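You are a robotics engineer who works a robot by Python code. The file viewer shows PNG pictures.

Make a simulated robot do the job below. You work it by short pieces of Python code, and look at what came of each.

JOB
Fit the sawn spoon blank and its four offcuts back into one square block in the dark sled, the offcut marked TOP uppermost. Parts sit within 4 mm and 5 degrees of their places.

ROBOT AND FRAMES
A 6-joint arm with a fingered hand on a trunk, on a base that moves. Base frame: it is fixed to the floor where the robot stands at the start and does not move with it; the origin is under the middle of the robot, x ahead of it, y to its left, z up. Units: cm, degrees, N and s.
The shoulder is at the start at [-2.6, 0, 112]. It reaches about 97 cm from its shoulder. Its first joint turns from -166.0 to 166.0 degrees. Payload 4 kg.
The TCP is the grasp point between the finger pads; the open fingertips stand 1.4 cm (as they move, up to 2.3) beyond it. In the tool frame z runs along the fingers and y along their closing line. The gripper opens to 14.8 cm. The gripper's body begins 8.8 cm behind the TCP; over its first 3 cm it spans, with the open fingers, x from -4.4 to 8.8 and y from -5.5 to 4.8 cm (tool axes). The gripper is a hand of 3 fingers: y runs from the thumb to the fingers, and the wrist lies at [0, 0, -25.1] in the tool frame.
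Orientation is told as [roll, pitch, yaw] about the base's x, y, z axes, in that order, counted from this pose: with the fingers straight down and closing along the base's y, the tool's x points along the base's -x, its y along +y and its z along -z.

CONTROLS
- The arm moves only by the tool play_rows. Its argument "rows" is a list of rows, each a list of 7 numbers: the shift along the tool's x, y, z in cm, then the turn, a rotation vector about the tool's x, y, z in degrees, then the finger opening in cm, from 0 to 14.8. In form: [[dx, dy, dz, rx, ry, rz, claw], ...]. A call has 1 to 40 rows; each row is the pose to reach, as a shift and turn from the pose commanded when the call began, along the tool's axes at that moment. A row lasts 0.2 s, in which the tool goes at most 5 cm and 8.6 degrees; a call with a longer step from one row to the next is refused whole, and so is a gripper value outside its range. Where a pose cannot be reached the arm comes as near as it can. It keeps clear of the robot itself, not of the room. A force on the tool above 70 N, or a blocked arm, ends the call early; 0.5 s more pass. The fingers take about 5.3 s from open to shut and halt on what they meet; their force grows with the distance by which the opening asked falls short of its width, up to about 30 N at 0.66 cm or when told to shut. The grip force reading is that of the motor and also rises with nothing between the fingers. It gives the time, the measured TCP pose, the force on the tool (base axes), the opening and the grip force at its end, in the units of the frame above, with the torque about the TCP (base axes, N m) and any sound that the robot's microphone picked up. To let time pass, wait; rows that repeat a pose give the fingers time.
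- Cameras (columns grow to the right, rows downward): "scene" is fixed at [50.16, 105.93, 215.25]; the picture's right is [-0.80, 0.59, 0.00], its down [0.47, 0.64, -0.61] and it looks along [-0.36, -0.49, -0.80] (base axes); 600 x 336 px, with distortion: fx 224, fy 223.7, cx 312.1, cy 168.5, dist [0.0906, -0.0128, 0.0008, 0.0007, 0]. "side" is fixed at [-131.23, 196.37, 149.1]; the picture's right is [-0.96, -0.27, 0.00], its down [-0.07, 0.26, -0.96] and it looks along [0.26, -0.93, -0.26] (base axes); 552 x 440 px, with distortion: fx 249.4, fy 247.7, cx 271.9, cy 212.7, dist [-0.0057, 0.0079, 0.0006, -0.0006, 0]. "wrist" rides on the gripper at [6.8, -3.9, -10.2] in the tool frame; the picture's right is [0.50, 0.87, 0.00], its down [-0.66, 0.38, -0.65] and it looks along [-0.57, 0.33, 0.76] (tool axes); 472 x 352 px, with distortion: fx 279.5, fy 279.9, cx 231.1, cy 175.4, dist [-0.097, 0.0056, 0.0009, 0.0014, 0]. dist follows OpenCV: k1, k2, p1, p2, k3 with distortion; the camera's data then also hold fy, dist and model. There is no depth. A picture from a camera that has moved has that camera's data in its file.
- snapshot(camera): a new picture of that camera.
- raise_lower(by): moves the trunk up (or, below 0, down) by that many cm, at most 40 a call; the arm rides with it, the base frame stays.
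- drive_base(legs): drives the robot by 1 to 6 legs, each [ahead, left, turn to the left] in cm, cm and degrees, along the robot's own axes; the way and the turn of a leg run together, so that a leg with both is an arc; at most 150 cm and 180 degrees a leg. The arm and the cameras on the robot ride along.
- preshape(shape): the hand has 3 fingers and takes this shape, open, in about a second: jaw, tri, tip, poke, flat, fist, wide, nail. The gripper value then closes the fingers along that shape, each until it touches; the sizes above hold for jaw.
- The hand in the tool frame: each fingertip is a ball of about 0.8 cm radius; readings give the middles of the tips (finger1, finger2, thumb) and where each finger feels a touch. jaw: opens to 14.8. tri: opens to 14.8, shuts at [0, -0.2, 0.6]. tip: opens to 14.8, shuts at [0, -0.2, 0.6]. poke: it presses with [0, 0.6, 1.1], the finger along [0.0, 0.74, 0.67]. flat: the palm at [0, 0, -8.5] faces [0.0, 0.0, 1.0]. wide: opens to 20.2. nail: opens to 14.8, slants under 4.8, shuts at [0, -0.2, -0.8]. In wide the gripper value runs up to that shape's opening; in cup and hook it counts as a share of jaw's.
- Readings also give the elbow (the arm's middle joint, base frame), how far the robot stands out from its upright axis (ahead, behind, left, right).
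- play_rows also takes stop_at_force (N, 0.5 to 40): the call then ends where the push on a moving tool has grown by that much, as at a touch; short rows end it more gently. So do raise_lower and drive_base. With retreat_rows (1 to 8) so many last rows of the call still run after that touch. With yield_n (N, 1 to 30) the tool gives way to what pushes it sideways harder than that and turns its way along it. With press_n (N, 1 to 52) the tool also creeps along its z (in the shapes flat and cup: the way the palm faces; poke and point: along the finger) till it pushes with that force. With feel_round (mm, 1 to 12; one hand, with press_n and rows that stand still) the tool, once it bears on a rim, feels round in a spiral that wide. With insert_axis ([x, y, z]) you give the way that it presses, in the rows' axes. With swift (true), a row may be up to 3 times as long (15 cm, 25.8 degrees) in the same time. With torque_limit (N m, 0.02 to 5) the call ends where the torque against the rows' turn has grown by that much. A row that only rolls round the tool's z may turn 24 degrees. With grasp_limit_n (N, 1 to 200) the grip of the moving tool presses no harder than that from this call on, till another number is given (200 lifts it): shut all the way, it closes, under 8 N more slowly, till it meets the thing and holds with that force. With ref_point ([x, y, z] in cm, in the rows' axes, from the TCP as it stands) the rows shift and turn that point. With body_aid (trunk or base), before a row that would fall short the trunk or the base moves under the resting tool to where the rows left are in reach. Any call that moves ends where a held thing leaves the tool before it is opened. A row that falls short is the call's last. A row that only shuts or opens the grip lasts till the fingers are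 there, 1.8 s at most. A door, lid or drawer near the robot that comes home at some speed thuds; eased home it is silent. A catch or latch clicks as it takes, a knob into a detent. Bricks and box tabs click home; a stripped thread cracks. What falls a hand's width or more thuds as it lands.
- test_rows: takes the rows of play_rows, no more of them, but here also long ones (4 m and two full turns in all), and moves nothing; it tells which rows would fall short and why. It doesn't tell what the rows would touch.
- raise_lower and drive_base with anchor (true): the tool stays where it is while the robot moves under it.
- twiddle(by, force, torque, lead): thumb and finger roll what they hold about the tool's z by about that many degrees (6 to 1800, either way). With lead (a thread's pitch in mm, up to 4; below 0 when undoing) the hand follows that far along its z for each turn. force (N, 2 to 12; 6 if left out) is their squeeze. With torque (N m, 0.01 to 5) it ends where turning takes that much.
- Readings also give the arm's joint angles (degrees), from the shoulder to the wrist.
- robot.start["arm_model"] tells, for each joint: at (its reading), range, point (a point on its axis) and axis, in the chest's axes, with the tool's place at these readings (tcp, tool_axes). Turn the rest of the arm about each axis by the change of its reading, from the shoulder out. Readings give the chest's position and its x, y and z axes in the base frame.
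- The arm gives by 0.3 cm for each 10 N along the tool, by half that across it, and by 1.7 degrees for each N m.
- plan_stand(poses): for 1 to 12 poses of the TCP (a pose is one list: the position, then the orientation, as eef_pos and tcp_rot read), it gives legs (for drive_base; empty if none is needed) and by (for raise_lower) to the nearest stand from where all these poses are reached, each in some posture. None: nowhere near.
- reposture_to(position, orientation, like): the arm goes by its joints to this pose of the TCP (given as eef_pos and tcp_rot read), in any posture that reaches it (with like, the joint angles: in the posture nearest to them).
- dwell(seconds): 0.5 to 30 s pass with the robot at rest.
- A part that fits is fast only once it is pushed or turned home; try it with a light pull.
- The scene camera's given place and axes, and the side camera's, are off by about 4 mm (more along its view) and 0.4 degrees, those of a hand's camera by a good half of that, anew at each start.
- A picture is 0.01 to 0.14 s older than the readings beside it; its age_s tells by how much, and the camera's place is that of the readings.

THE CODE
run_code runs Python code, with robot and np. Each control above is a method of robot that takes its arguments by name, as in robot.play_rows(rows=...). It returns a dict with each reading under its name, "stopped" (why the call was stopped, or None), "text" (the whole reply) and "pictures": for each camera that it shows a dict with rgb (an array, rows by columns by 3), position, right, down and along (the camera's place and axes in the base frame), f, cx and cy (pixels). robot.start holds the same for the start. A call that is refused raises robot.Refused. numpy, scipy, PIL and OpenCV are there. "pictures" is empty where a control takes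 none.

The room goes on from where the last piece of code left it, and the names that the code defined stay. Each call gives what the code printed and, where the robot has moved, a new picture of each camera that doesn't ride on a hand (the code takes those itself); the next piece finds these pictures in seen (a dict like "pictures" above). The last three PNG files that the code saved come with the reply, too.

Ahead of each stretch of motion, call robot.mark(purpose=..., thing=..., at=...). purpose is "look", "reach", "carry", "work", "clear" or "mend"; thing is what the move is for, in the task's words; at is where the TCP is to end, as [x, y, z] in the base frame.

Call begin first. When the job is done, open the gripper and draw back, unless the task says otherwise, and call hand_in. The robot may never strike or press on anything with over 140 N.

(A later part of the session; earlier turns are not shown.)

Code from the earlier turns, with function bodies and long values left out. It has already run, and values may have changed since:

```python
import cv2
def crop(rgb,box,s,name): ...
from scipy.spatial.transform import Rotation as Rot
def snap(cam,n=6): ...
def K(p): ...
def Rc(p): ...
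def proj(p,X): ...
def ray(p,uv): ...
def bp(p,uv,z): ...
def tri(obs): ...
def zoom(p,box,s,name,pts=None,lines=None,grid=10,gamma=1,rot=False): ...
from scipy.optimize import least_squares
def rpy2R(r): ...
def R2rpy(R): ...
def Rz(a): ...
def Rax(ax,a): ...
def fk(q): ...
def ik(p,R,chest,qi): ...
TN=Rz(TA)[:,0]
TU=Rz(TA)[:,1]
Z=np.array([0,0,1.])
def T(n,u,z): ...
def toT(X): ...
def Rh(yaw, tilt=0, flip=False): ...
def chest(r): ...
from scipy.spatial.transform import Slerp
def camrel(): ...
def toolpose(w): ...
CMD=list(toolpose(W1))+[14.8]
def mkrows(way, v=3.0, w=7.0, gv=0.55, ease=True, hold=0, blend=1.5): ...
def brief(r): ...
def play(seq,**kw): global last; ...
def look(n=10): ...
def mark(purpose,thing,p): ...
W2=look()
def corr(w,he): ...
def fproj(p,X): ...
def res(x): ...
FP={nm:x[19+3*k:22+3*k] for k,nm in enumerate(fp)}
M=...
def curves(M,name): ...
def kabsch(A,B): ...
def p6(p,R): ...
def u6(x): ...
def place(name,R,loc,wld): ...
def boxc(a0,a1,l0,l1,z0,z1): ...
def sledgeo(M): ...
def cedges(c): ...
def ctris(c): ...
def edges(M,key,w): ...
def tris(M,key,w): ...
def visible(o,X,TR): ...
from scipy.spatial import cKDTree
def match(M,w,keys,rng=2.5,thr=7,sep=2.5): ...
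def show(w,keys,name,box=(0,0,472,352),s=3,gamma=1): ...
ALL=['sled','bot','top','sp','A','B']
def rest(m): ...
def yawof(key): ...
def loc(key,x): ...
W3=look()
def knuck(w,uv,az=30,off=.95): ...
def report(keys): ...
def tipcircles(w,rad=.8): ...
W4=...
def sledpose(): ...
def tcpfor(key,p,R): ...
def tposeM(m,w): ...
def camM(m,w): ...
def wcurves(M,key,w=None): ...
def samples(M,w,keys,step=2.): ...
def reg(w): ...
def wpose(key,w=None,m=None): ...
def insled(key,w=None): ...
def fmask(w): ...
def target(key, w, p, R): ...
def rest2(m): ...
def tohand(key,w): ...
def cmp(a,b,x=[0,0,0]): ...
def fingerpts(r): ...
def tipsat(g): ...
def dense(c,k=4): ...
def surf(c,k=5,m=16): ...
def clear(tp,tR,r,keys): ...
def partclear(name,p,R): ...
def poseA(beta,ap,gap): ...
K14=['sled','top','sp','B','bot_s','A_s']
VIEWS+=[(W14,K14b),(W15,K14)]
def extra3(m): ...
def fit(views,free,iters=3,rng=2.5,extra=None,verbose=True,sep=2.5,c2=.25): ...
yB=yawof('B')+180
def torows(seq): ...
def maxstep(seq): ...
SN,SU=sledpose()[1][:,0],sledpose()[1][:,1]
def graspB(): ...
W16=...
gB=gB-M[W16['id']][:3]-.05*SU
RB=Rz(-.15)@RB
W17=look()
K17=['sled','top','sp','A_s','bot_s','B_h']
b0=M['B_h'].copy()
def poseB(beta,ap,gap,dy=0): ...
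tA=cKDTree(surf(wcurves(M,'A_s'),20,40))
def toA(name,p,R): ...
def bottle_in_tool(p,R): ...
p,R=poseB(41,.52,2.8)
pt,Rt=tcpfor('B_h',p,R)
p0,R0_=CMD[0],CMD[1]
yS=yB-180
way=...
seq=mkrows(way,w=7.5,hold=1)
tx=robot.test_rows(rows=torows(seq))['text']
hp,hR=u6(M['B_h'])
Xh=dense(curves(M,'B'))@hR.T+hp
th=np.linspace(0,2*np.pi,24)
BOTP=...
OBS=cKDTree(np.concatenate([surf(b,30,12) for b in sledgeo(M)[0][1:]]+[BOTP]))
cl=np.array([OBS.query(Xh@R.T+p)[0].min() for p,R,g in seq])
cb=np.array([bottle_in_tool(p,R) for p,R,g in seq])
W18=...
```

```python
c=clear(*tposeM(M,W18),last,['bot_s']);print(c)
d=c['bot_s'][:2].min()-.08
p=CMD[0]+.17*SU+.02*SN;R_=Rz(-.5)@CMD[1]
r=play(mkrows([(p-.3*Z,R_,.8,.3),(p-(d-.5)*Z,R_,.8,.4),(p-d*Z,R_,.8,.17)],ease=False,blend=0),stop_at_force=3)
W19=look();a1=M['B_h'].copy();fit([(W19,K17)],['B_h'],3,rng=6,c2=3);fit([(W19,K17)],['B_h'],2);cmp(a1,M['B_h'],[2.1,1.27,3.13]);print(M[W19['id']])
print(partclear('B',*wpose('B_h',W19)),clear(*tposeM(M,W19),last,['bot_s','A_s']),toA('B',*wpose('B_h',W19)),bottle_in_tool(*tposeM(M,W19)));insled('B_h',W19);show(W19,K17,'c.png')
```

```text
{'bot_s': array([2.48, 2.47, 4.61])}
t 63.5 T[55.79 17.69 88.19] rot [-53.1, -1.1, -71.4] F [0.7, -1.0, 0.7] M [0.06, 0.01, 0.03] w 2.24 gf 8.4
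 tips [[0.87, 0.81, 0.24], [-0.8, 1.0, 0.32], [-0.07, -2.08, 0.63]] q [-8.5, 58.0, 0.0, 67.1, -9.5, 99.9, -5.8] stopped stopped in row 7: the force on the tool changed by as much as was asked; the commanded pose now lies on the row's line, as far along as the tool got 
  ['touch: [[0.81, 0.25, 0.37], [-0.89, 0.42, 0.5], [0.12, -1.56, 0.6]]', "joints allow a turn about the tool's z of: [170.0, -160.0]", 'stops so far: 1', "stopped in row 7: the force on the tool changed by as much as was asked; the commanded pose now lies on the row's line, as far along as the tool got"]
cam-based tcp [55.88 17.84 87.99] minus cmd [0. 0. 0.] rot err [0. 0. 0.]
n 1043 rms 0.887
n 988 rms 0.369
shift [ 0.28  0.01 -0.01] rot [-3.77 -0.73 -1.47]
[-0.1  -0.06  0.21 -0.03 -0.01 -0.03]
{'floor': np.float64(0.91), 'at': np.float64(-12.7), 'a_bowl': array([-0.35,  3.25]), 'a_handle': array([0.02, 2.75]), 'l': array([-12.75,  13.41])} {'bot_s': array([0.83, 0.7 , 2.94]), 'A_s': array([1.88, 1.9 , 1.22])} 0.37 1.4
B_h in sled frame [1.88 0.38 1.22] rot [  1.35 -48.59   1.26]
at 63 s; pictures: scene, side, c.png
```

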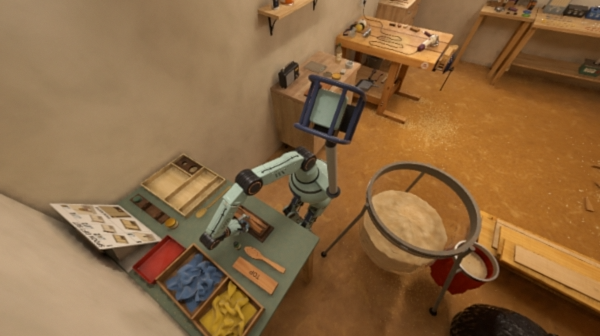

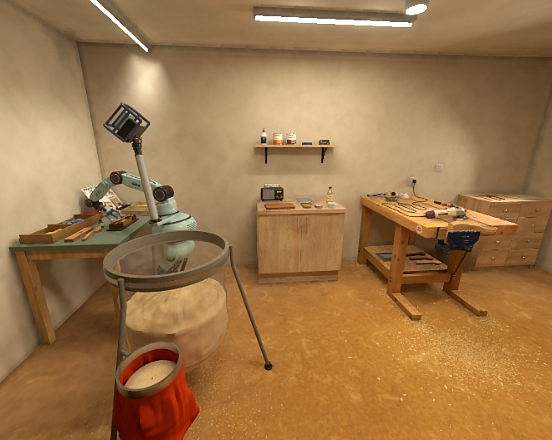

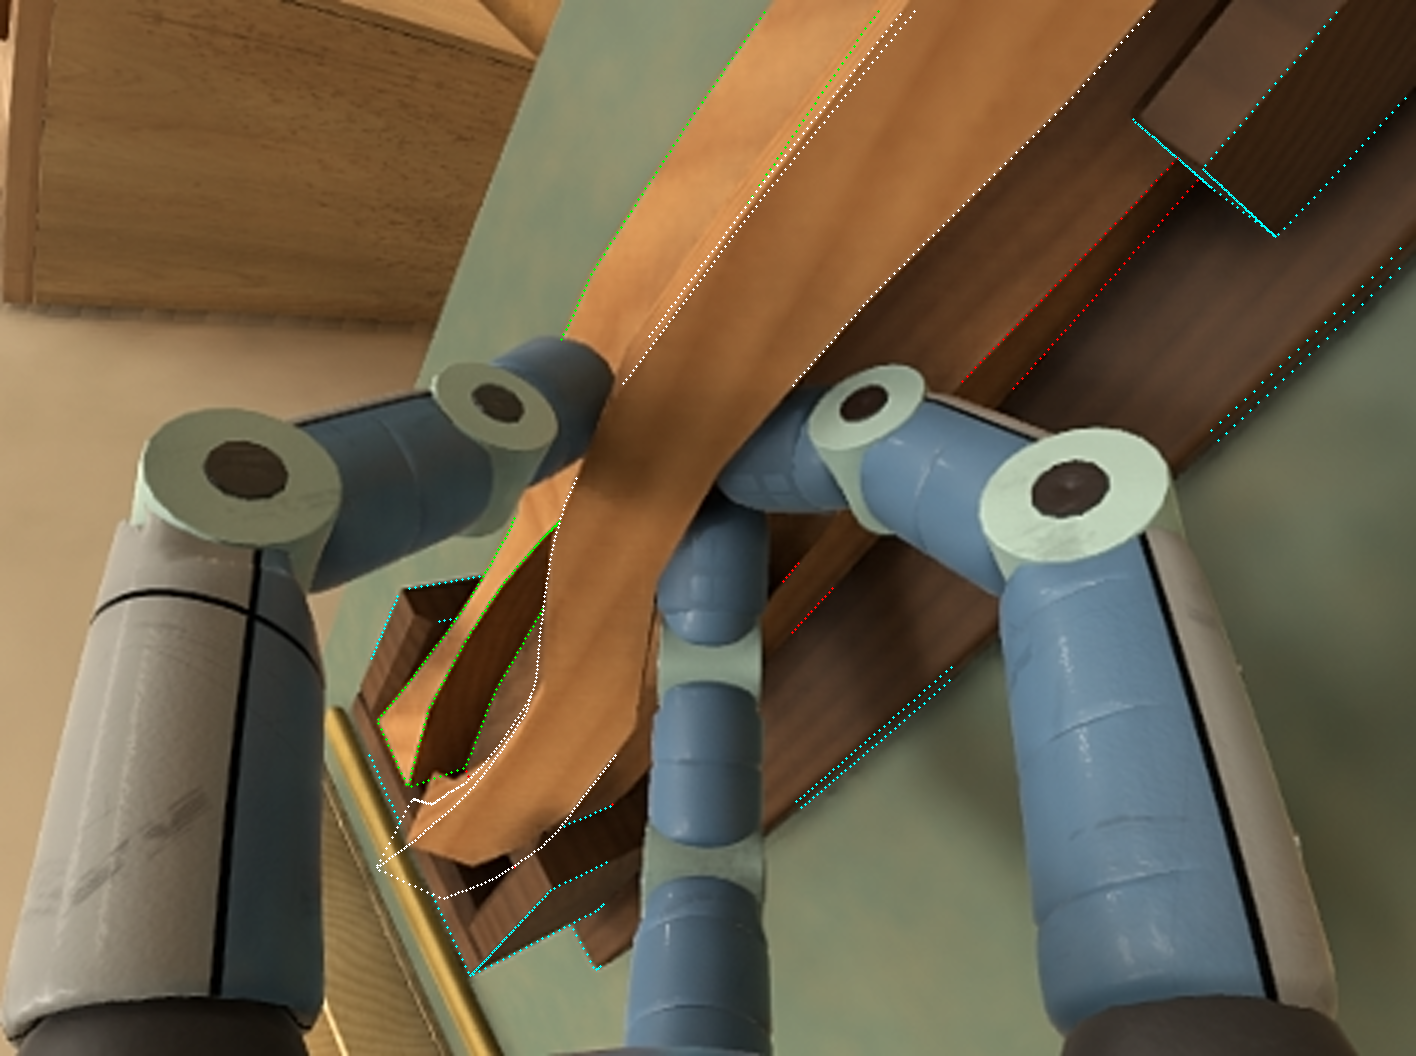

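```python
def rot_in_hand(x,w,axis,ang,about):
    p,R=u6(x);tR=tposeM(M,w)[1];Q=Rax(tR.T@axis,ang);c=p+R@about;return p6(c+Q@(p-c),Q@R)
M[W19['id']]=np.zeros(6)
def ptfit(key,w,obs,x0,about):
    def f(x):
        m=dict(M);m[key]=x;c=wcurves(m,key,w);p,R=u6(x);p0,R0=u6(x0)
        return np.r_[np.concatenate([fproj(camM(m,w),c[i,j])[0]-uv for i,j,uv in obs]),(p+R@about-p0-R0@about)*20,np.degrees(Rot.from_matrix(R@R0.T).as_rotvec())*.3]
    s=least_squares(f,x0);M[key]=s.x;print(s.fun)
ptfit('B_h',W19,[(2,0,(135,279)),(1,0,(158,288.5)),(3,0,(144,257))],a1,np.array([2.,1.1,3.13]))
fit([(W19,K17)],['B_h'],3,rng=5,c2=2);fit([(W19,K17)],['B_h'],2);cmp(a1,M['B_h'],[2.1,1.27,3.13]);print(M[W19['id']])
print(partclear('B',*wpose('B_h',W19)),clear(*tposeM(M,W19),last,['bot_s','A_s']),toA('B',*wpose('B_h',W19)));insled('B_h',W19);show(W19,K17,'c.png')
sp,sR=sledpose();c=(wcurves(M,'B_h',W19)-sp)@sR;print(c[:,0],c[:,-1])
zoom(snap('side'),(85,190,155,245),14,'a.png',gamma=.7);zoom(snap('scene'),(210,190,290,255),14,'b.png',gamma=.7)
```

```text
[ 0.25  1.16 -1.07 -0.65  0.67 -0.38  0.09  0.07  0.1   0.37  1.1  -1.17]
n 1071 rms 0.6
n 1072 rms 0.309
shift [ 0.12 -0.11 -0.19] rot [ 1.55  3.95 -4.13]
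[-0.1  -0.06  0.21 -0.02 -0.   -0.03]
{'floor': np.float64(-0.08), 'at': np.float64(-12.6), 'a_bowl': array([-0.89,  2.83]), 'a_handle': array([0.35, 3.15]), 'l': array([-12.94,  13.32])} {'bot_s': array([0.83, 0.7 , 2.94]), 'A_s': array([1.88, 1.9 , 1.23])} 0.09
B_h in sled frame [1.57 0.52 1.27] rot [  5.23 -43.36  -2.86]
[[  0.36 -12.65   2.13]
 [  1.93 -12.82   3.62]
 [  0.69 -12.94   4.93]
 [ -0.89 -12.77   3.44]] [[ 1.96 13.32  4.17]
 [ 3.15 13.19  5.29]
 [ 1.83 13.07  6.68]
 [ 0.64 13.19  5.55]]
at 63 s; pictures: c.png, a.png, b.png
```

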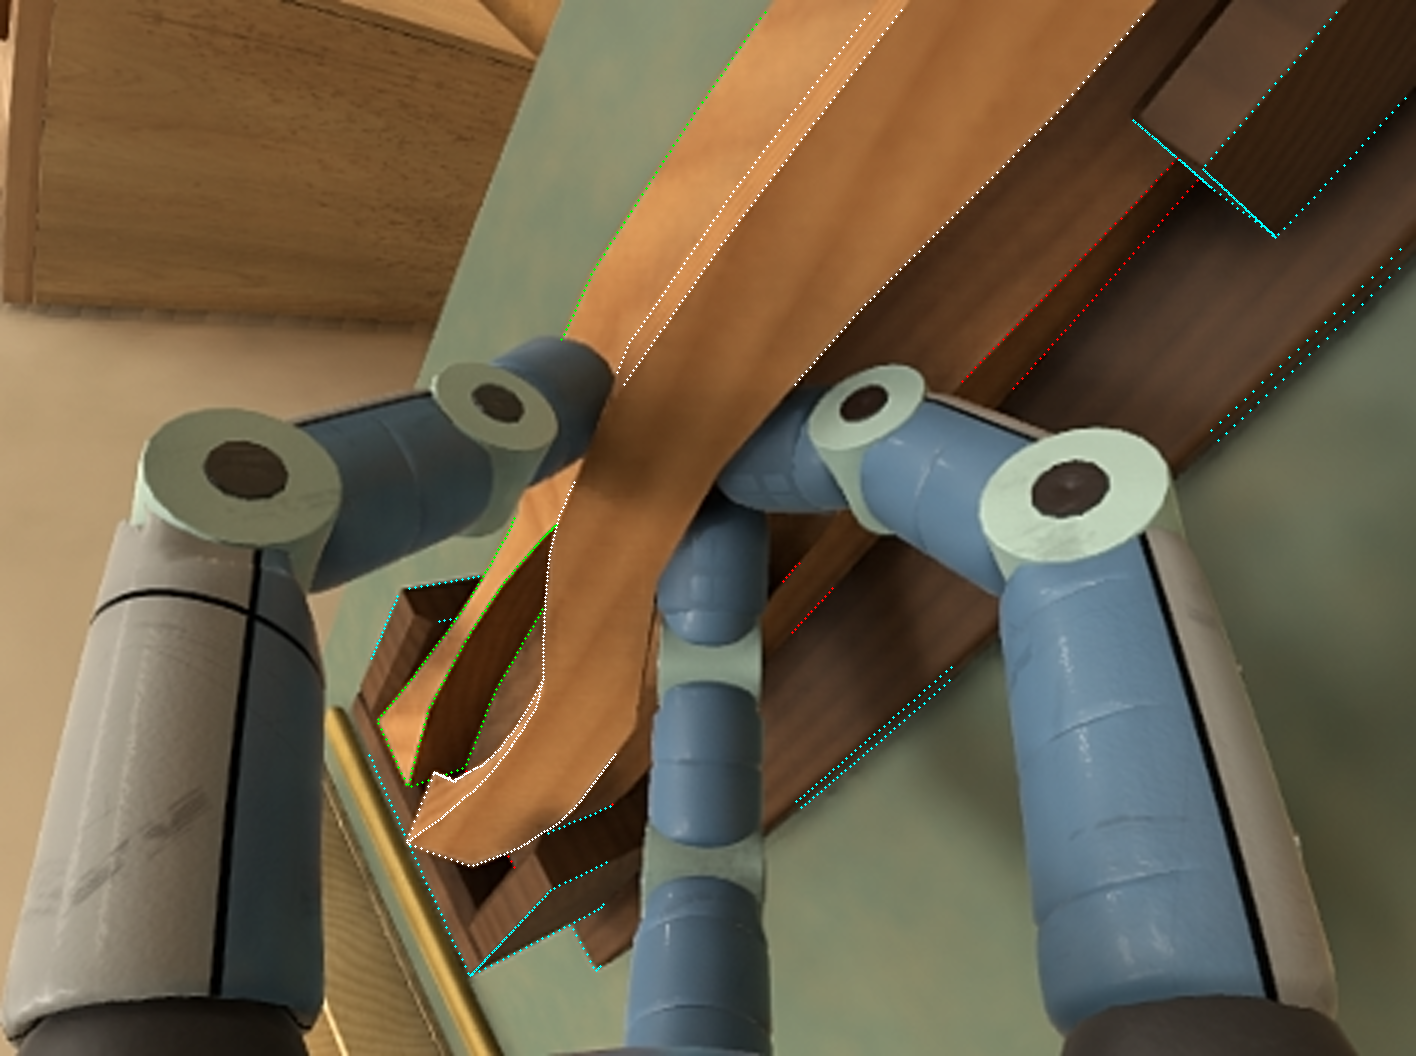

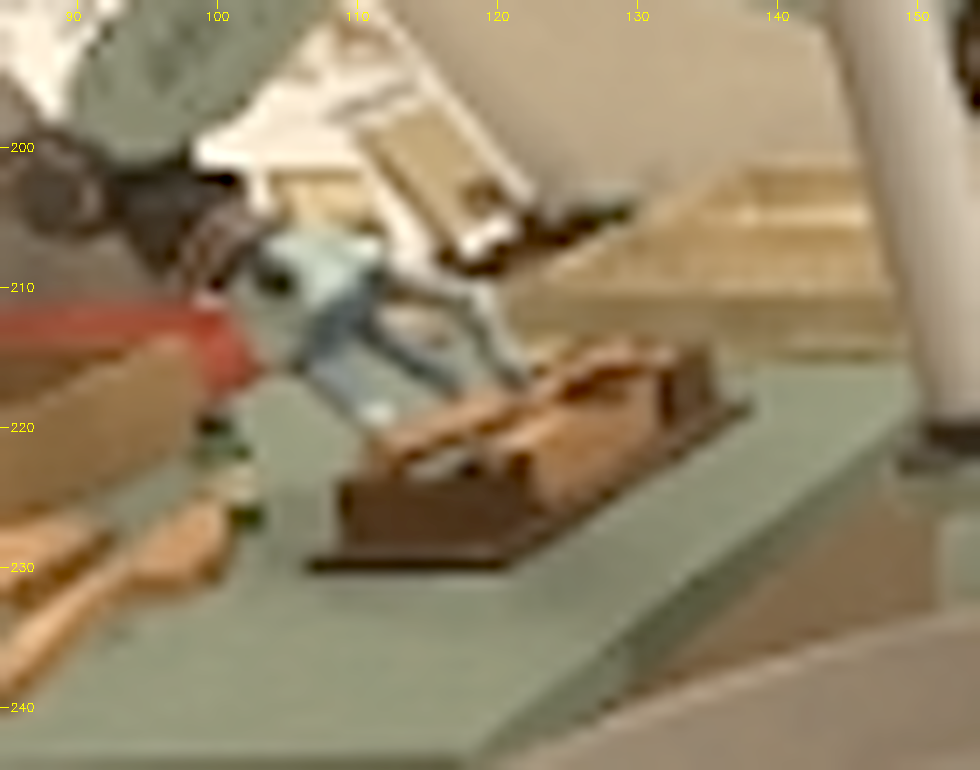

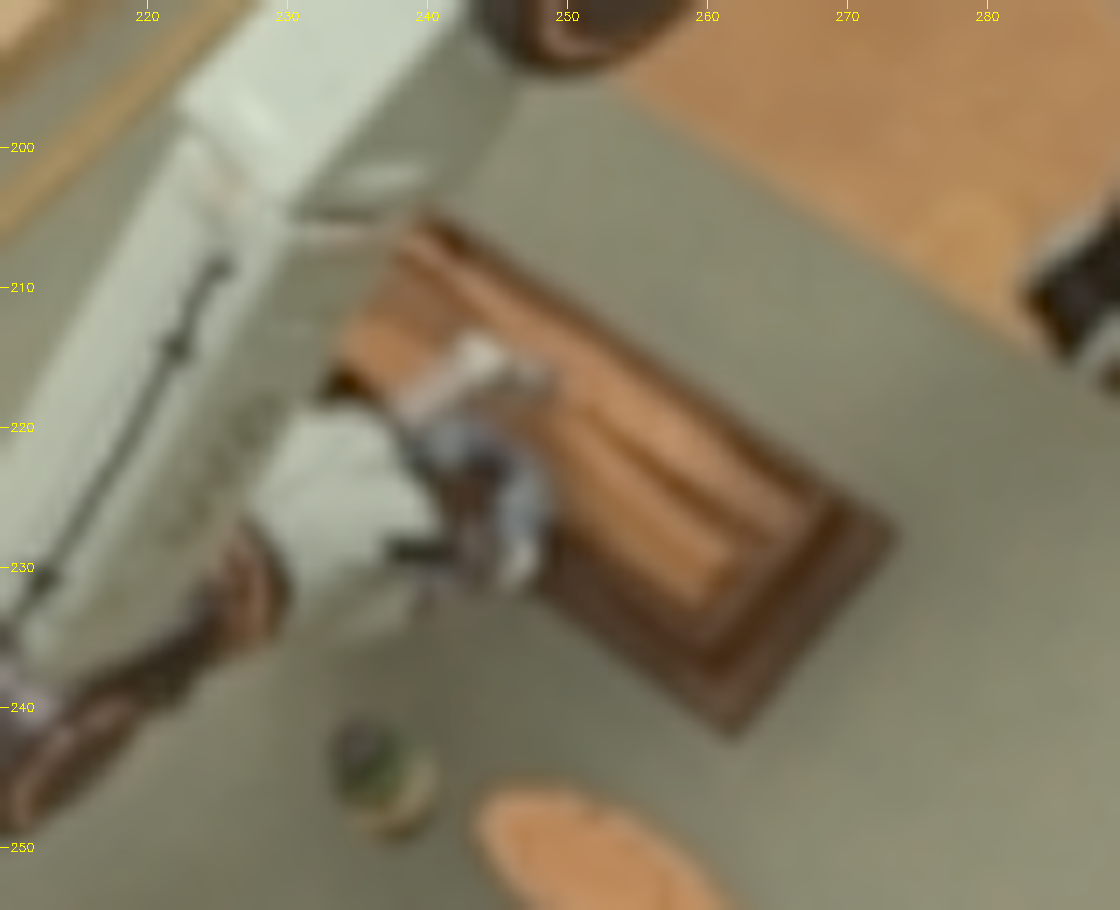

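```python
p,R=poseB(45,.55,1.05);p=p-.04*SU;pt,Rt=target('B_h',W19,p,R)
print(toT(pt-CMD[0]),toT(np.degrees(Rot.from_matrix(Rt@CMD[1].T).as_rotvec())),bottle_in_tool(pt,Rt),bottle_in_tool(pt-.6*Z,Rt))
Rm=Slerp([0,1],Rot.from_matrix([CMD[1],Rt]))(.85).as_matrix()
mark('mend','far side offcut',pt)
seq=[(CMD[0]-.12*SU+.05*Z,CMD[1],.8)]+mkrows([(CMD[0]-.25*SU+.05*Z,CMD[1],.8,.15),(pt-.03*SU,Rm,.8,.2)],w=1.0,ease=False,blend=0)[1:]
r=play(seq,stop_at_force=4)
W20=look();a2=M['B_h'].copy();fit([(W20,K17)],['B_h'],4,rng=7,c2=4);fit([(W20,K17)],['B_h'],2);cmp(a2,M['B_h'],[2.1,1.27,3.13]);print(M[W20['id']])
print(partclear('B',*wpose('B_h',W20)),clear(*tposeM(M,W20),last,['bot_s','A_s']),toA('B',*wpose('B_h',W20)),bottle_in_tool(*tposeM(M,W20)));insled('B_h',W20);show(W20,K17,'c.png')
c=(wcurves(M,'B_h',W20)-sp)@sR;print(c[:,0],c[:,-1])
```

```text
[-0.08 -0.19 -0.15] [-5.82 -1.48  0.63] 1.02 0.55
t 65.3 T[55.82 17.49 88.14] rot [-52.2, -6.0, -71.0] F [-1.1, 0.2, -0.1] M [0.03, 0.04, 0.04] w 2.34 gf 8.1
 tips [[0.75, 0.85, 0.19], [-0.92, 0.84, 0.3], [-0.07, -2.08, 0.63]] q [-9.5, 57.0, 0.0, 68.9, -12.1, 97.9, -1.7] stopped None 
  ['touch: [[0.82, 0.22, 0.33], [-0.91, 0.39, 0.46], [0.07, -1.61, 0.57]]', "joints allow a turn about the tool's z of: [170.0, -170.0]", 'stops so far: 1']
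cam-based tcp [55.72 17.56 88.12] minus cmd [-0.07 -0.07  0.28] rot err [-0.16  0.4  -0.13]
n 1030 rms 0.636
n 1023 rms 0.271
shift [ 0.03 -0.02 -0.05] rot [ 1.22 -1.16  1.24]
[ 0.01 -0.03  0.04  0.05  0.03  0.03]
{'floor': np.float64(1.19), 'at': np.float64(1.9), 'a_bowl': array([-0.77,  2.93]), 'a_handle': array([0.28, 3.02]), 'l': array([-13.14,  12.94])} {'bot_s': array([0.73, 0.9 , 2.87]), 'A_s': array([1.91, 1.79, 1.14])} 0.62 1.27
B_h in sled frame [ 1.54 -0.15  1.37] rot [ -0.92 -43.12   0.21]
[[  0.47 -13.14   3.77]
 [  2.05 -13.12   5.25]
 [  0.81 -13.1    6.57]
 [ -0.77 -13.12   5.09]] [[ 1.8  12.9   2.76]
 [ 3.01 12.91  3.88]
 [ 1.7  12.94  5.28]
 [ 0.49 12.92  4.16]]
at 65 s; pictures: scene, side, c.png
```

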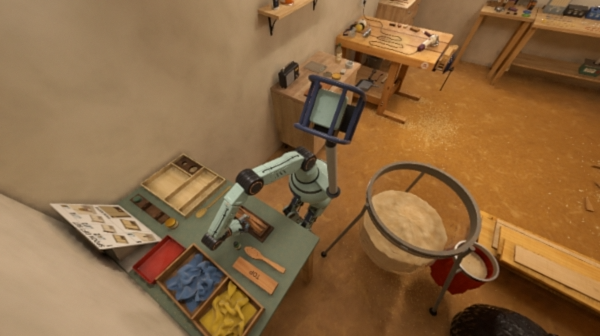

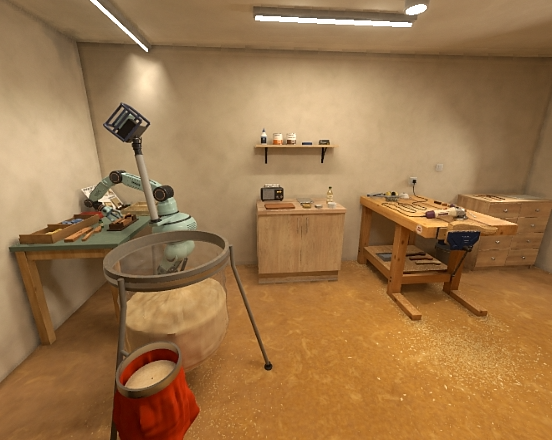

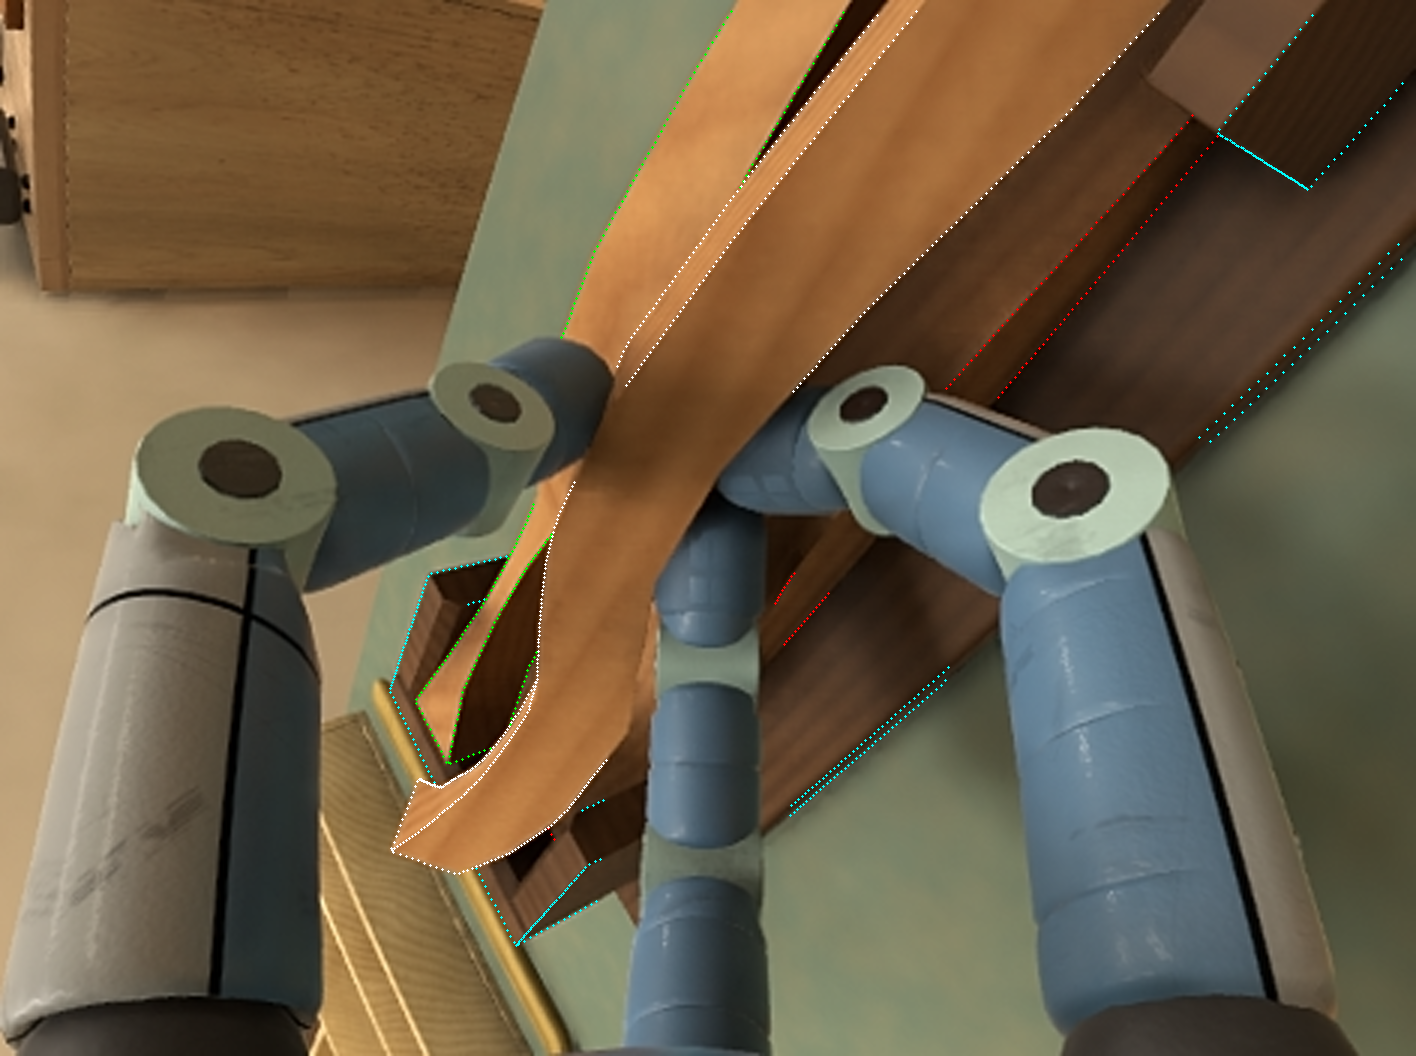

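```python
p=CMD[0]+.08*SU;R_=Rax(SU,-1.5)@Rax(SN,.6)@CMD[1]
mark('carry','far side offcut',p-.7*Z)
r=play(mkrows([(p-.15*Z,R_,.8,.2),(p-.7*Z,R_,.8,.2)],ease=False,blend=0),stop_at_force=3)
W21=look();a2=M['B_h'].copy();fit([(W21,K17)],['B_h'],4,rng=7,c2=4);fit([(W21,K17)],['B_h'],2);cmp(a2,M['B_h'],[2.1,1.27,3.13]);print(M[W21['id']])
print(partclear('B',*wpose('B_h',W21)),clear(*tposeM(M,W21),last,['bot_s','A_s']),toA('B',*wpose('B_h',W21)),bottle_in_tool(*tposeM(M,W21)));insled('B_h',W21);show(W21,K17,'c.png')
c=(wcurves(M,'B_h',W21)-sp)@sR;print(c[:,0],c[:,-1])
```

```text
t 66.3 T[55.74 17.57 87.3 ] rot [-50.7, -5.7, -71.2] F [0.0, 0.6, 1.6] M [0.02, 0.01, -0.01] w 2.35 gf 8.0
 tips [[0.75, 0.85, 0.19], [-0.92, 0.84, 0.3], [-0.07, -2.08, 0.63]] q [-9.4, 56.5, 0.0, 70.5, -11.7, 95.4, -1.7] stopped None 
  ['touch: [[0.94, 0.61, 0.51], [-0.98, 0.3, 0.39], [0.03, -1.59, 0.43]]', "joints allow a turn about the tool's z of: [170.0, -170.0]", 'stops so far: 1']
cam-based tcp [55.74 17.68 87.3 ] minus cmd [-0.06 -0.03  0.16] rot err [-0.22  0.39 -0.09]
n 1051 rms 0.63
n 1033 rms 0.243
shift [-0.   -0.01 -0.01] rot [ 0.44 -0.74  1.68]
[-0.12 -0.07  0.14 -0.08 -0.    0.02]
{'floor': np.float64(0.46), 'at': np.float64(2.0), 'a_bowl': array([-1.02,  2.74]), 'a_handle': array([0.2, 3. ]), 'l': array([-13.04,  13.06])} {'bot_s': array([0.03, 0.18, 2.11]), 'A_s': array([1.81, 1.7 , 0.37])} 0.07 1.07
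B_h in sled frame [ 1.47 -0.12  0.7 ] rot [ -2.4  -44.2    0.28]
[[  0.24 -13.04   3.39]
 [  1.8  -13.     4.9 ]
 [  0.54 -12.93   6.2 ]
 [ -1.02 -12.97   4.69]] [[ 1.82 12.96  1.79]
 [ 3.   12.99  2.93]
 [ 1.66 13.06  4.31]
 [ 0.48 13.03  3.16]]
at 66 s; pictures: scene, side, c.png
```

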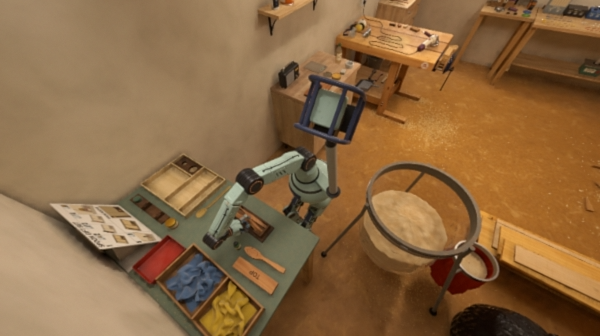

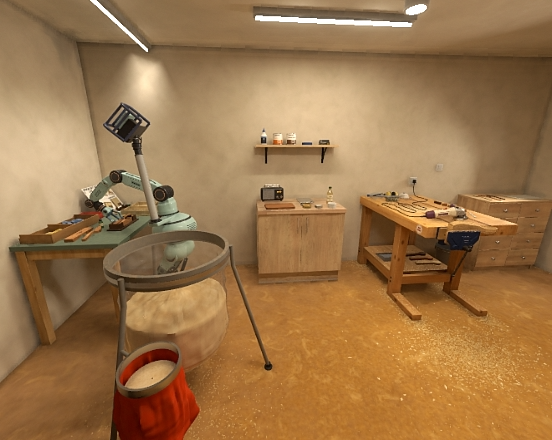

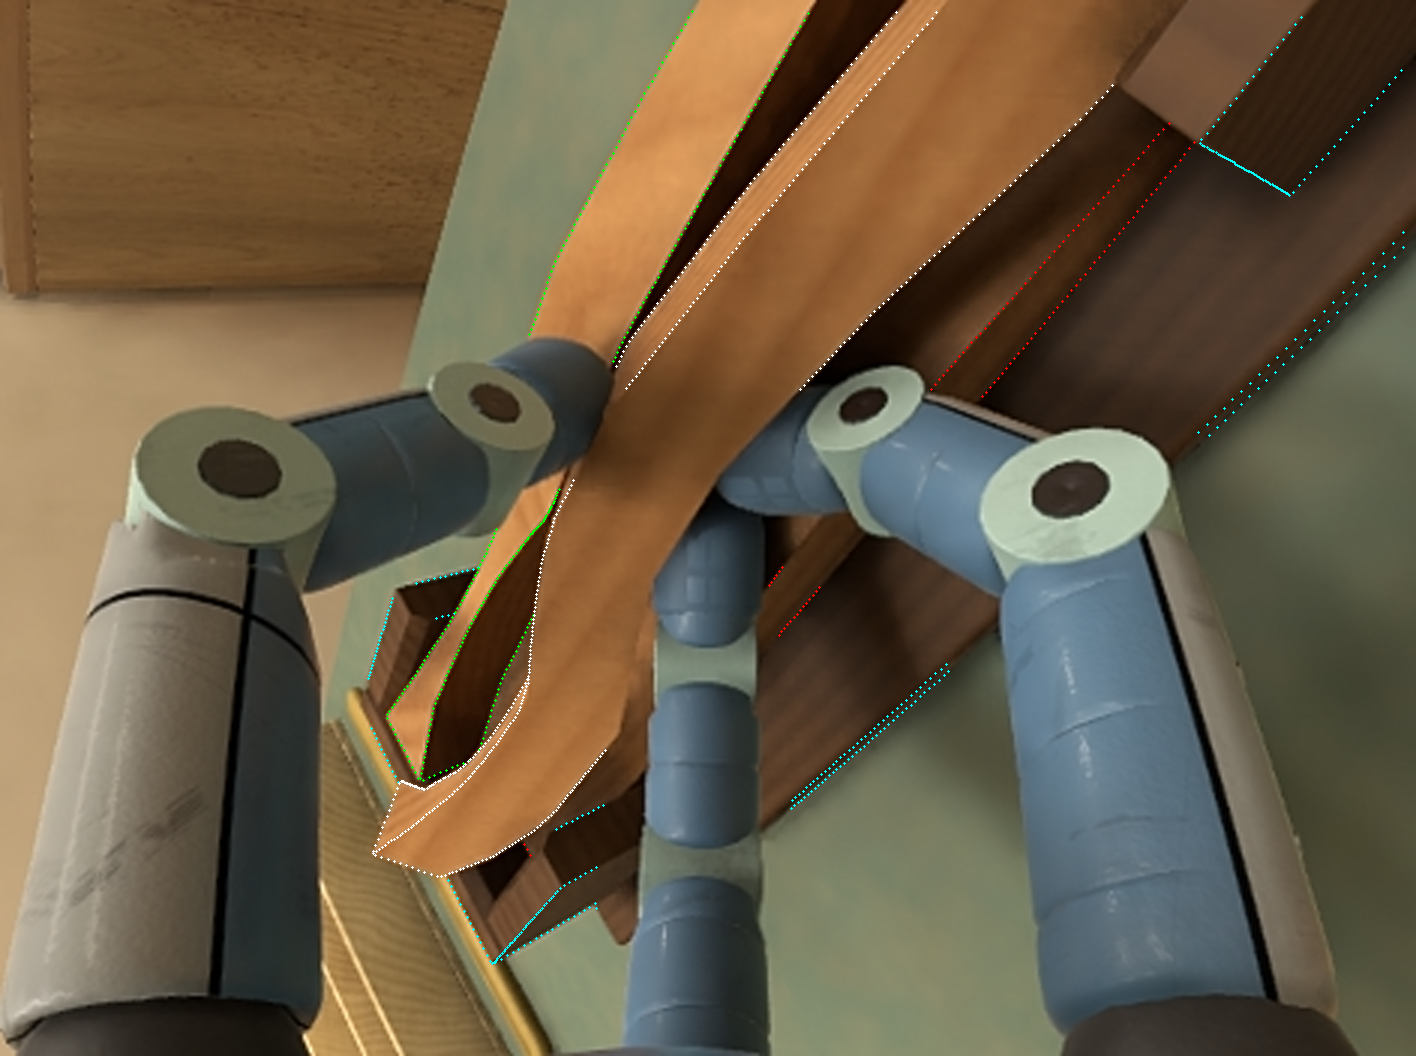

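```python
tp,tR=tposeM(M,W21);off=CMD[0]-tp;mid0=np.mean(last['fingertips'][:2],0);b0_=sR.T@(tp+tR@mid0-sp);print(b0_,toT(off))
Rend=Rh(M['sled'][2],43);sl=Slerp([0,1],Rot.from_matrix([CMD[1],Rend]));mid1=np.array([0,1.22,.58])
plan=[(0.03,0.02,0,.3,2.6),(.08,.05,.05,.6,3.0),(.14,.08,.12,1,3.4),(.22,.1,.2,1,3.4),(.42,.1,.3,1,3.4),(.65,.1,.4,1,3.4),(.9,.1,.5,1,3.4),(1.15,.1,.6,1,3.4),(1.4,.06,.7,1,3.4),(1.65,0,.8,1,3.4),(1.9,0,.9,1,3.4),(2.15,.05,1,1,3.4),(2.3,.15,1,1,3.4),(2.3,.15,1,1,3.4)]
seq=[]
for da,dz_,f,o,g in plan:
    R=sl(f).as_matrix();b=sp+sR@(b0_+[da,0,dz_]);seq.append((b-R@(mid0+(mid1-mid0)*o)+off,R,g))
print([bottle_in_tool(p-off,R) for p,R,g in seq]);print(np.array([np.r_[tuple(clear(p-off,R,tipsat(3.3),['bot_s','A_s','sled']).values())] for p,R,g in seq[2:]]))
if min(bottle_in_tool(p-off,R) for p,R,g in seq)>.6:
    mark('work','far side offcut',seq[-1][0])
    r=play(seq)
    W22=look();M['B_s']=p6(sp+sR@np.array([-.5,-.03,.07]),sR);K22=['sled','top','sp','A_s','bot_s','B_s']
    fit([(W22,K22)],['B_s'],4,rng=7,c2=4);fit([(W22,K22)],['B_s'],2);insled('B_s');print(M[W22['id']],clear(*tposeM(M,W22),last,['bot_s','B_s']));show(W22,K22,'c.png')
```

```text
[1.68 0.95 3.25] [ 0.2   0.05 -0.3 ]
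[np.float64(1.29), np.float64(1.48), np.float64(1.75), np.float64(1.85), np.float64(1.9), np.float64(1.92), np.float64(1.92), np.float64(1.92), np.float64(1.88), np.float64(1.82), np.float64(1.82), np.float64(1.88), np.float64(1.9), np.float64(1.9)]
[[0.08 0.53 2.98 1.95 1.94 1.19 2.69 4.7  7.24]
 [0.12 0.53 2.97 2.03 2.03 1.19 2.73 4.72 7.28]
 [0.14 0.51 2.95 2.23 2.23 1.2  2.82 4.76 7.36]
 [0.16 0.49 2.92 2.45 2.46 1.23 2.92 4.82 7.44]
 [0.18 0.47 2.89 2.7  2.71 1.29 3.03 4.89 7.5 ]
 [0.2  0.45 2.86 2.95 2.96 1.37 3.13 4.96 7.44]
 [0.21 0.42 2.79 3.2  3.21 1.43 3.24 5.03 7.38]
 [0.27 0.42 2.7  3.45 3.47 1.5  3.34 5.11 7.32]
 [0.42 0.53 2.66 3.7  3.72 1.63 3.46 5.19 7.28]
 [0.64 0.71 2.68 3.94 3.97 1.81 3.56 5.28 7.24]
 [0.82 0.89 2.78 4.09 4.12 1.98 3.64 5.35 7.22]
 [0.82 0.89 2.78 4.09 4.12 1.98 3.64 5.35 7.22]]
t 69.2 T[57.96 17.29 87.96] rot [-42.9, -0.2, -70.7] F [0.0, -0.7, 0.0] M [0.01, -0.03, -0.02] w 3.48 gf 0.1
 tips [[2.1, 1.24, 0.56], [-2.07, 1.22, 0.61], [-0.01, -2.45, 0.62]] q [-8.1, 53.3, 0.0, 71.3, -8.5, 90.2, -7.3] stopped None 
  ["joints allow a turn about the tool's z of: [180.0, -160.0]", 'stops so far: 1']
cam-based tcp [57.82 17.33 87.98] minus cmd [-0.12 -0.16  0.23] rot err [-0.23 -0.05 -0.03]
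n 1190 rms 1.233
n 1174 rms 0.492
B_s in sled frame [-0.33  1.42  2.62] rot [ 6.15 17.01 -1.37]
[-0.04 -0.05 -0.03  0.12  0.16 -0.12] {'bot_s': array([0.81, 0.84, 2.64]), 'B_s': array([ 0.39,  0.24, -0.62])}
at 69 s; pictures: scene, side, c.png
```

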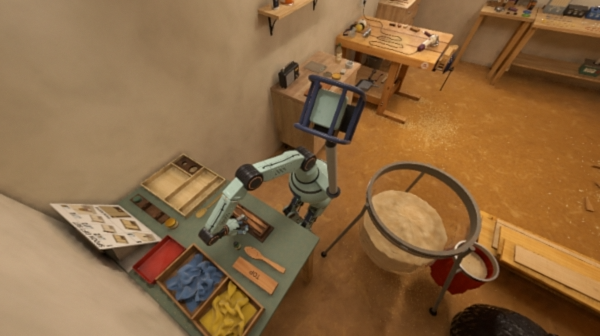

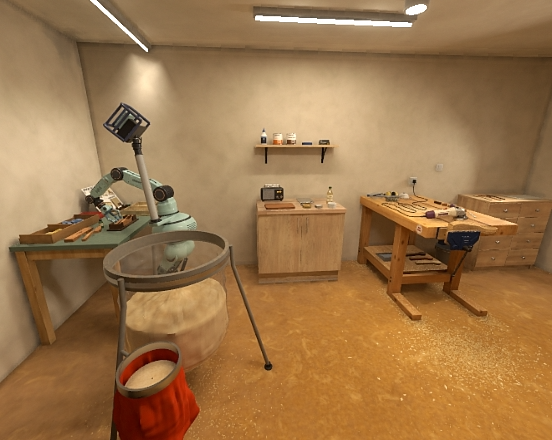

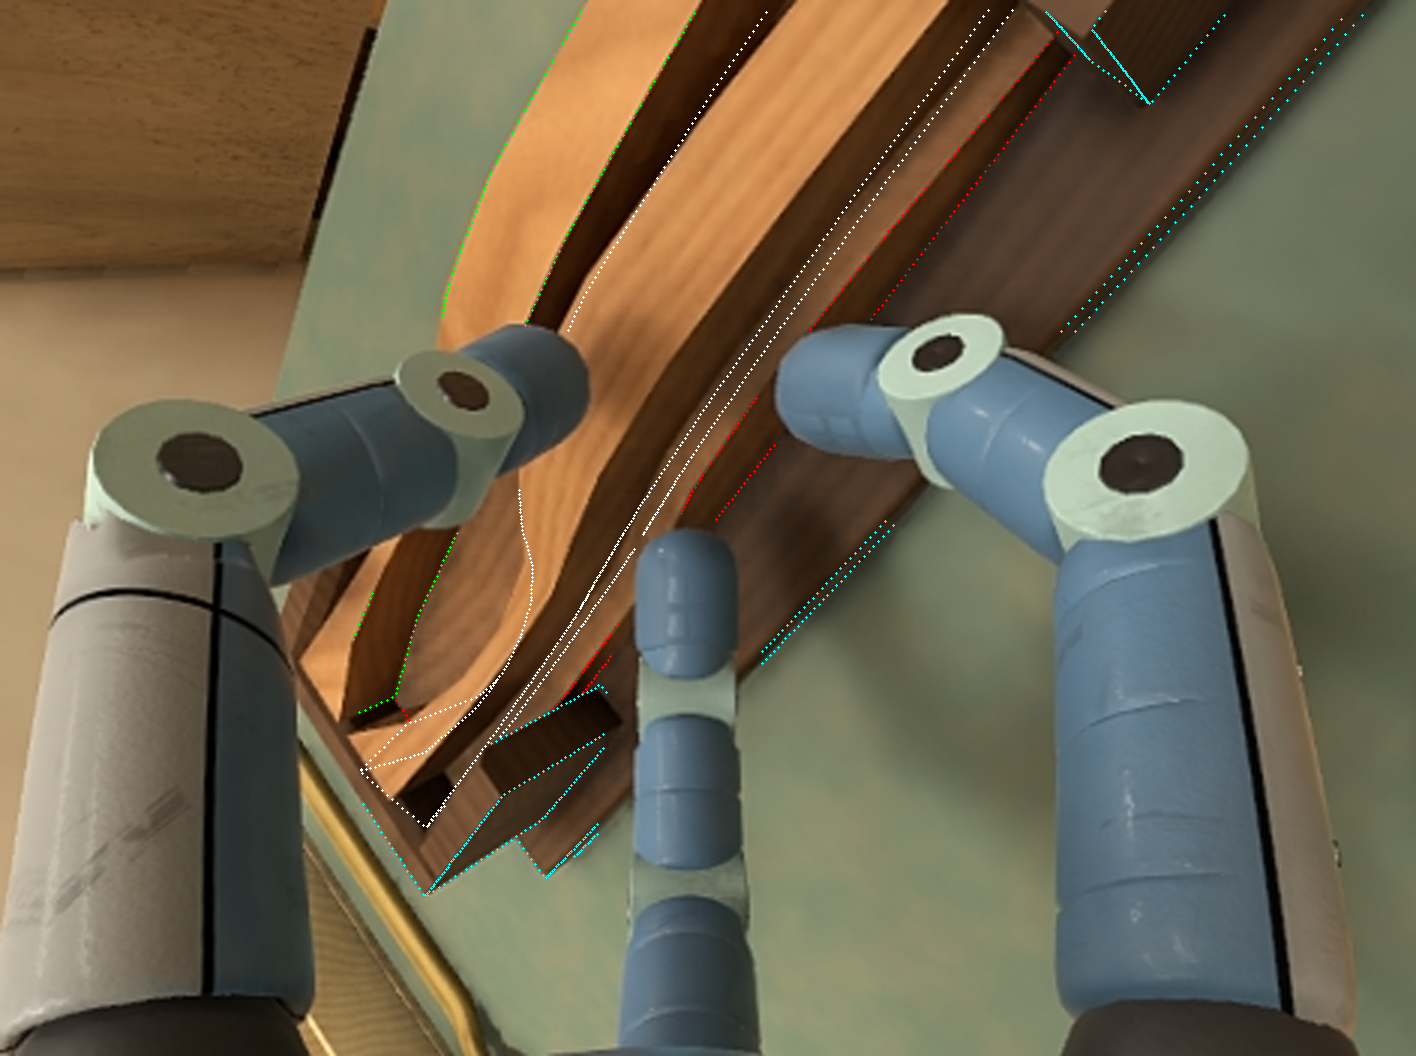

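```python
def gradimg(w):
    im=cv2.GaussianBlur(np.sqrt(w['rgb'].astype(np.float32)),(0,0),1.2);return cv2.Sobel(im,-1,1,0),cv2.Sobel(im,-1,0,1)
def score(w,keys,key,G):
    s=samples(M,w,keys,step=5)[keys.index(key)];u=np.round(s['uv']).astype(int)
    return np.minimum(np.linalg.norm(G[0][u[:,1],u[:,0]]*s['n'][:,:1]+G[1][u[:,1],u[:,0]]*s['n'][:,1:],axis=1),6).mean()
def search(w,keys,key,cands):
    G=gradimg(w);sc=[]
    for c in cands: M[key]=c;sc.append(score(w,keys,key,G))
    M[key]=cands[int(np.argmax(sc))].copy();print('best',max(sc),np.median(sc))
search(W22,['sled','A_s','B_s'],'B_s',[p6(sp+sR@np.array([a,-.03,.07]),sR@Rz(y)) for a in np.arange(-1.4,0,.1) for y in np.arange(-2,2.1,.5)])
fit([(W22,K22)],['B_s'],3);insled('B_s');print(M[W22['id']],clear(*tposeM(M,W22),last,['bot_s','B_s']));show(W22,K22,'c.png')
```

```text
best 5.90657734885891 2.8587452690093613
n 1155 rms 0.28
B_s in sled frame [-0.95 -0.09  0.15] rot [ 0.42  0.66 -1.05]
[-0.04 -0.05 -0.03  0.12  0.17 -0.12] {'bot_s': array([0.81, 0.84, 2.64]), 'B_s': array([1.19, 1.21, 0.77])}
at 69 s; pictures: c.png
```

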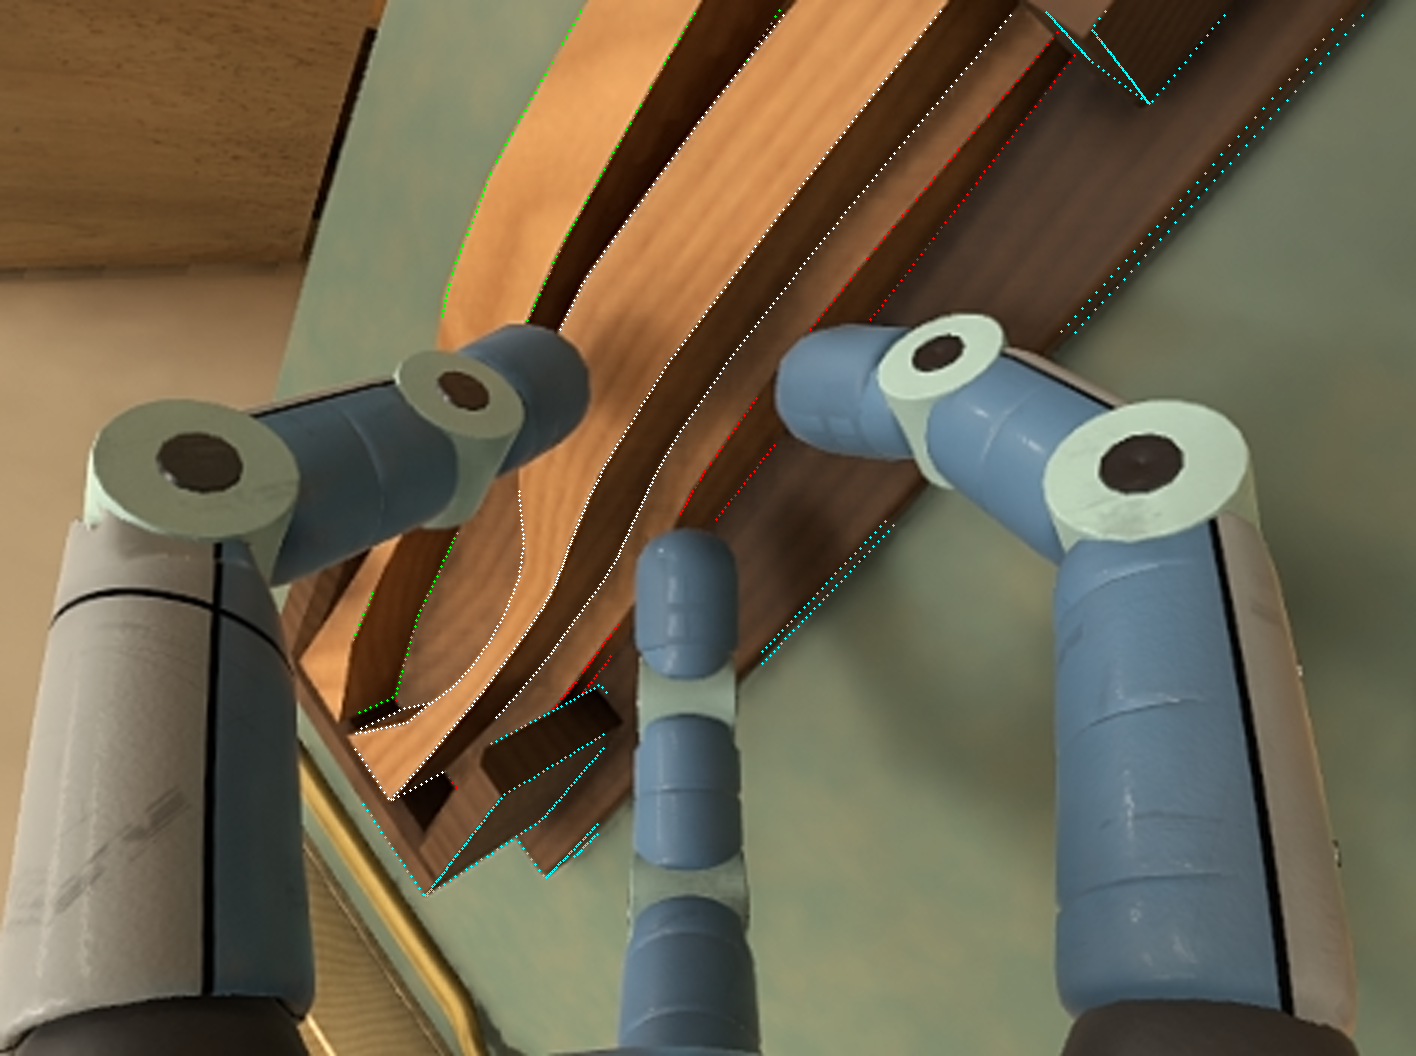

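```python
Rp=Rh(M['sled'][2],22);g=4.6;tt=np.array(tipsat(g)['fingertips'][2])
def thumbat(a,l,z,R=Rp): return sp+sR@np.array([a,l,z])-R@tt
for l,z in((-3,3.7),(-3.4,3.5),(-3.7,3.35),(-4,3.25)):
    print(l,z,clear(thumbat(-.55,l,z),Rp,tipsat(g),['A_s','B_s','bot_s','sled']))
M['B_f']=p6(sp+sR@np.array([.125,-.06,.07]),sR)
for a in (.7,.8,.9,1.0): print(a,clear(thumbat(a,-3.7,3.35),Rp,tipsat(g),['B_f','sled']),bottle_in_tool(thumbat(a,-3.7,3.35),Rp))
tp,tR=tposeM(M,W22);print(sR.T@(tp+tR@np.array(last['fingertips'][2])-sp),toT(CMD[0]-tp))
```

```text
-3 3.7 {'A_s': array([3.88, 5.04, 0.04]), 'B_s': array([1.05, 1.11, 0.05]), 'bot_s': array([0.18, 0.48, 1.26]), 'sled': array([6.41, 1.08, 5.22])}
-3.4 3.5 {'A_s': array([3.93, 5.19, 0.13]), 'B_s': array([1.1 , 1.12, 0.14]), 'bot_s': array([0.18, 0.36, 1.18]), 'sled': array([6.75, 0.76, 4.83])}
-3.7 3.35 {'A_s': array([3.97, 5.27, 0.22]), 'B_s': array([1.13, 1.13, 0.25]), 'bot_s': array([0.18, 0.29, 1.12]), 'sled': array([6.74, 0.53, 4.54])}
-4 3.25 {'A_s': array([4.01, 5.32, 0.34]), 'B_s': array([1.14, 1.13, 0.36]), 'bot_s': array([0.18, 0.25, 1.12]), 'sled': array([6.44, 0.31, 4.27])}
0.7 {'B_f': array([1.28, 1.2 , 0.14]), 'sled': array([6.78, 1.35, 4.56])} 6.06
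0.8 {'B_f': array([1.38, 1.3 , 0.06]), 'sled': array([6.8 , 1.42, 4.52])} 6.02
0.9 {'B_f': array([ 1.48,  1.4 , -0.04]), 'sled': array([6.81, 1.49, 4.48])} 5.97
1.0 {'B_f': array([ 1.57,  1.5 , -0.13]), 'sled': array([6.82, 1.55, 4.44])} 5.93
[1.29 0.8  5.78] [ 0.18  0.2  -0.2 ]
at 69 s; pictures: none, as the robot has not moved
```

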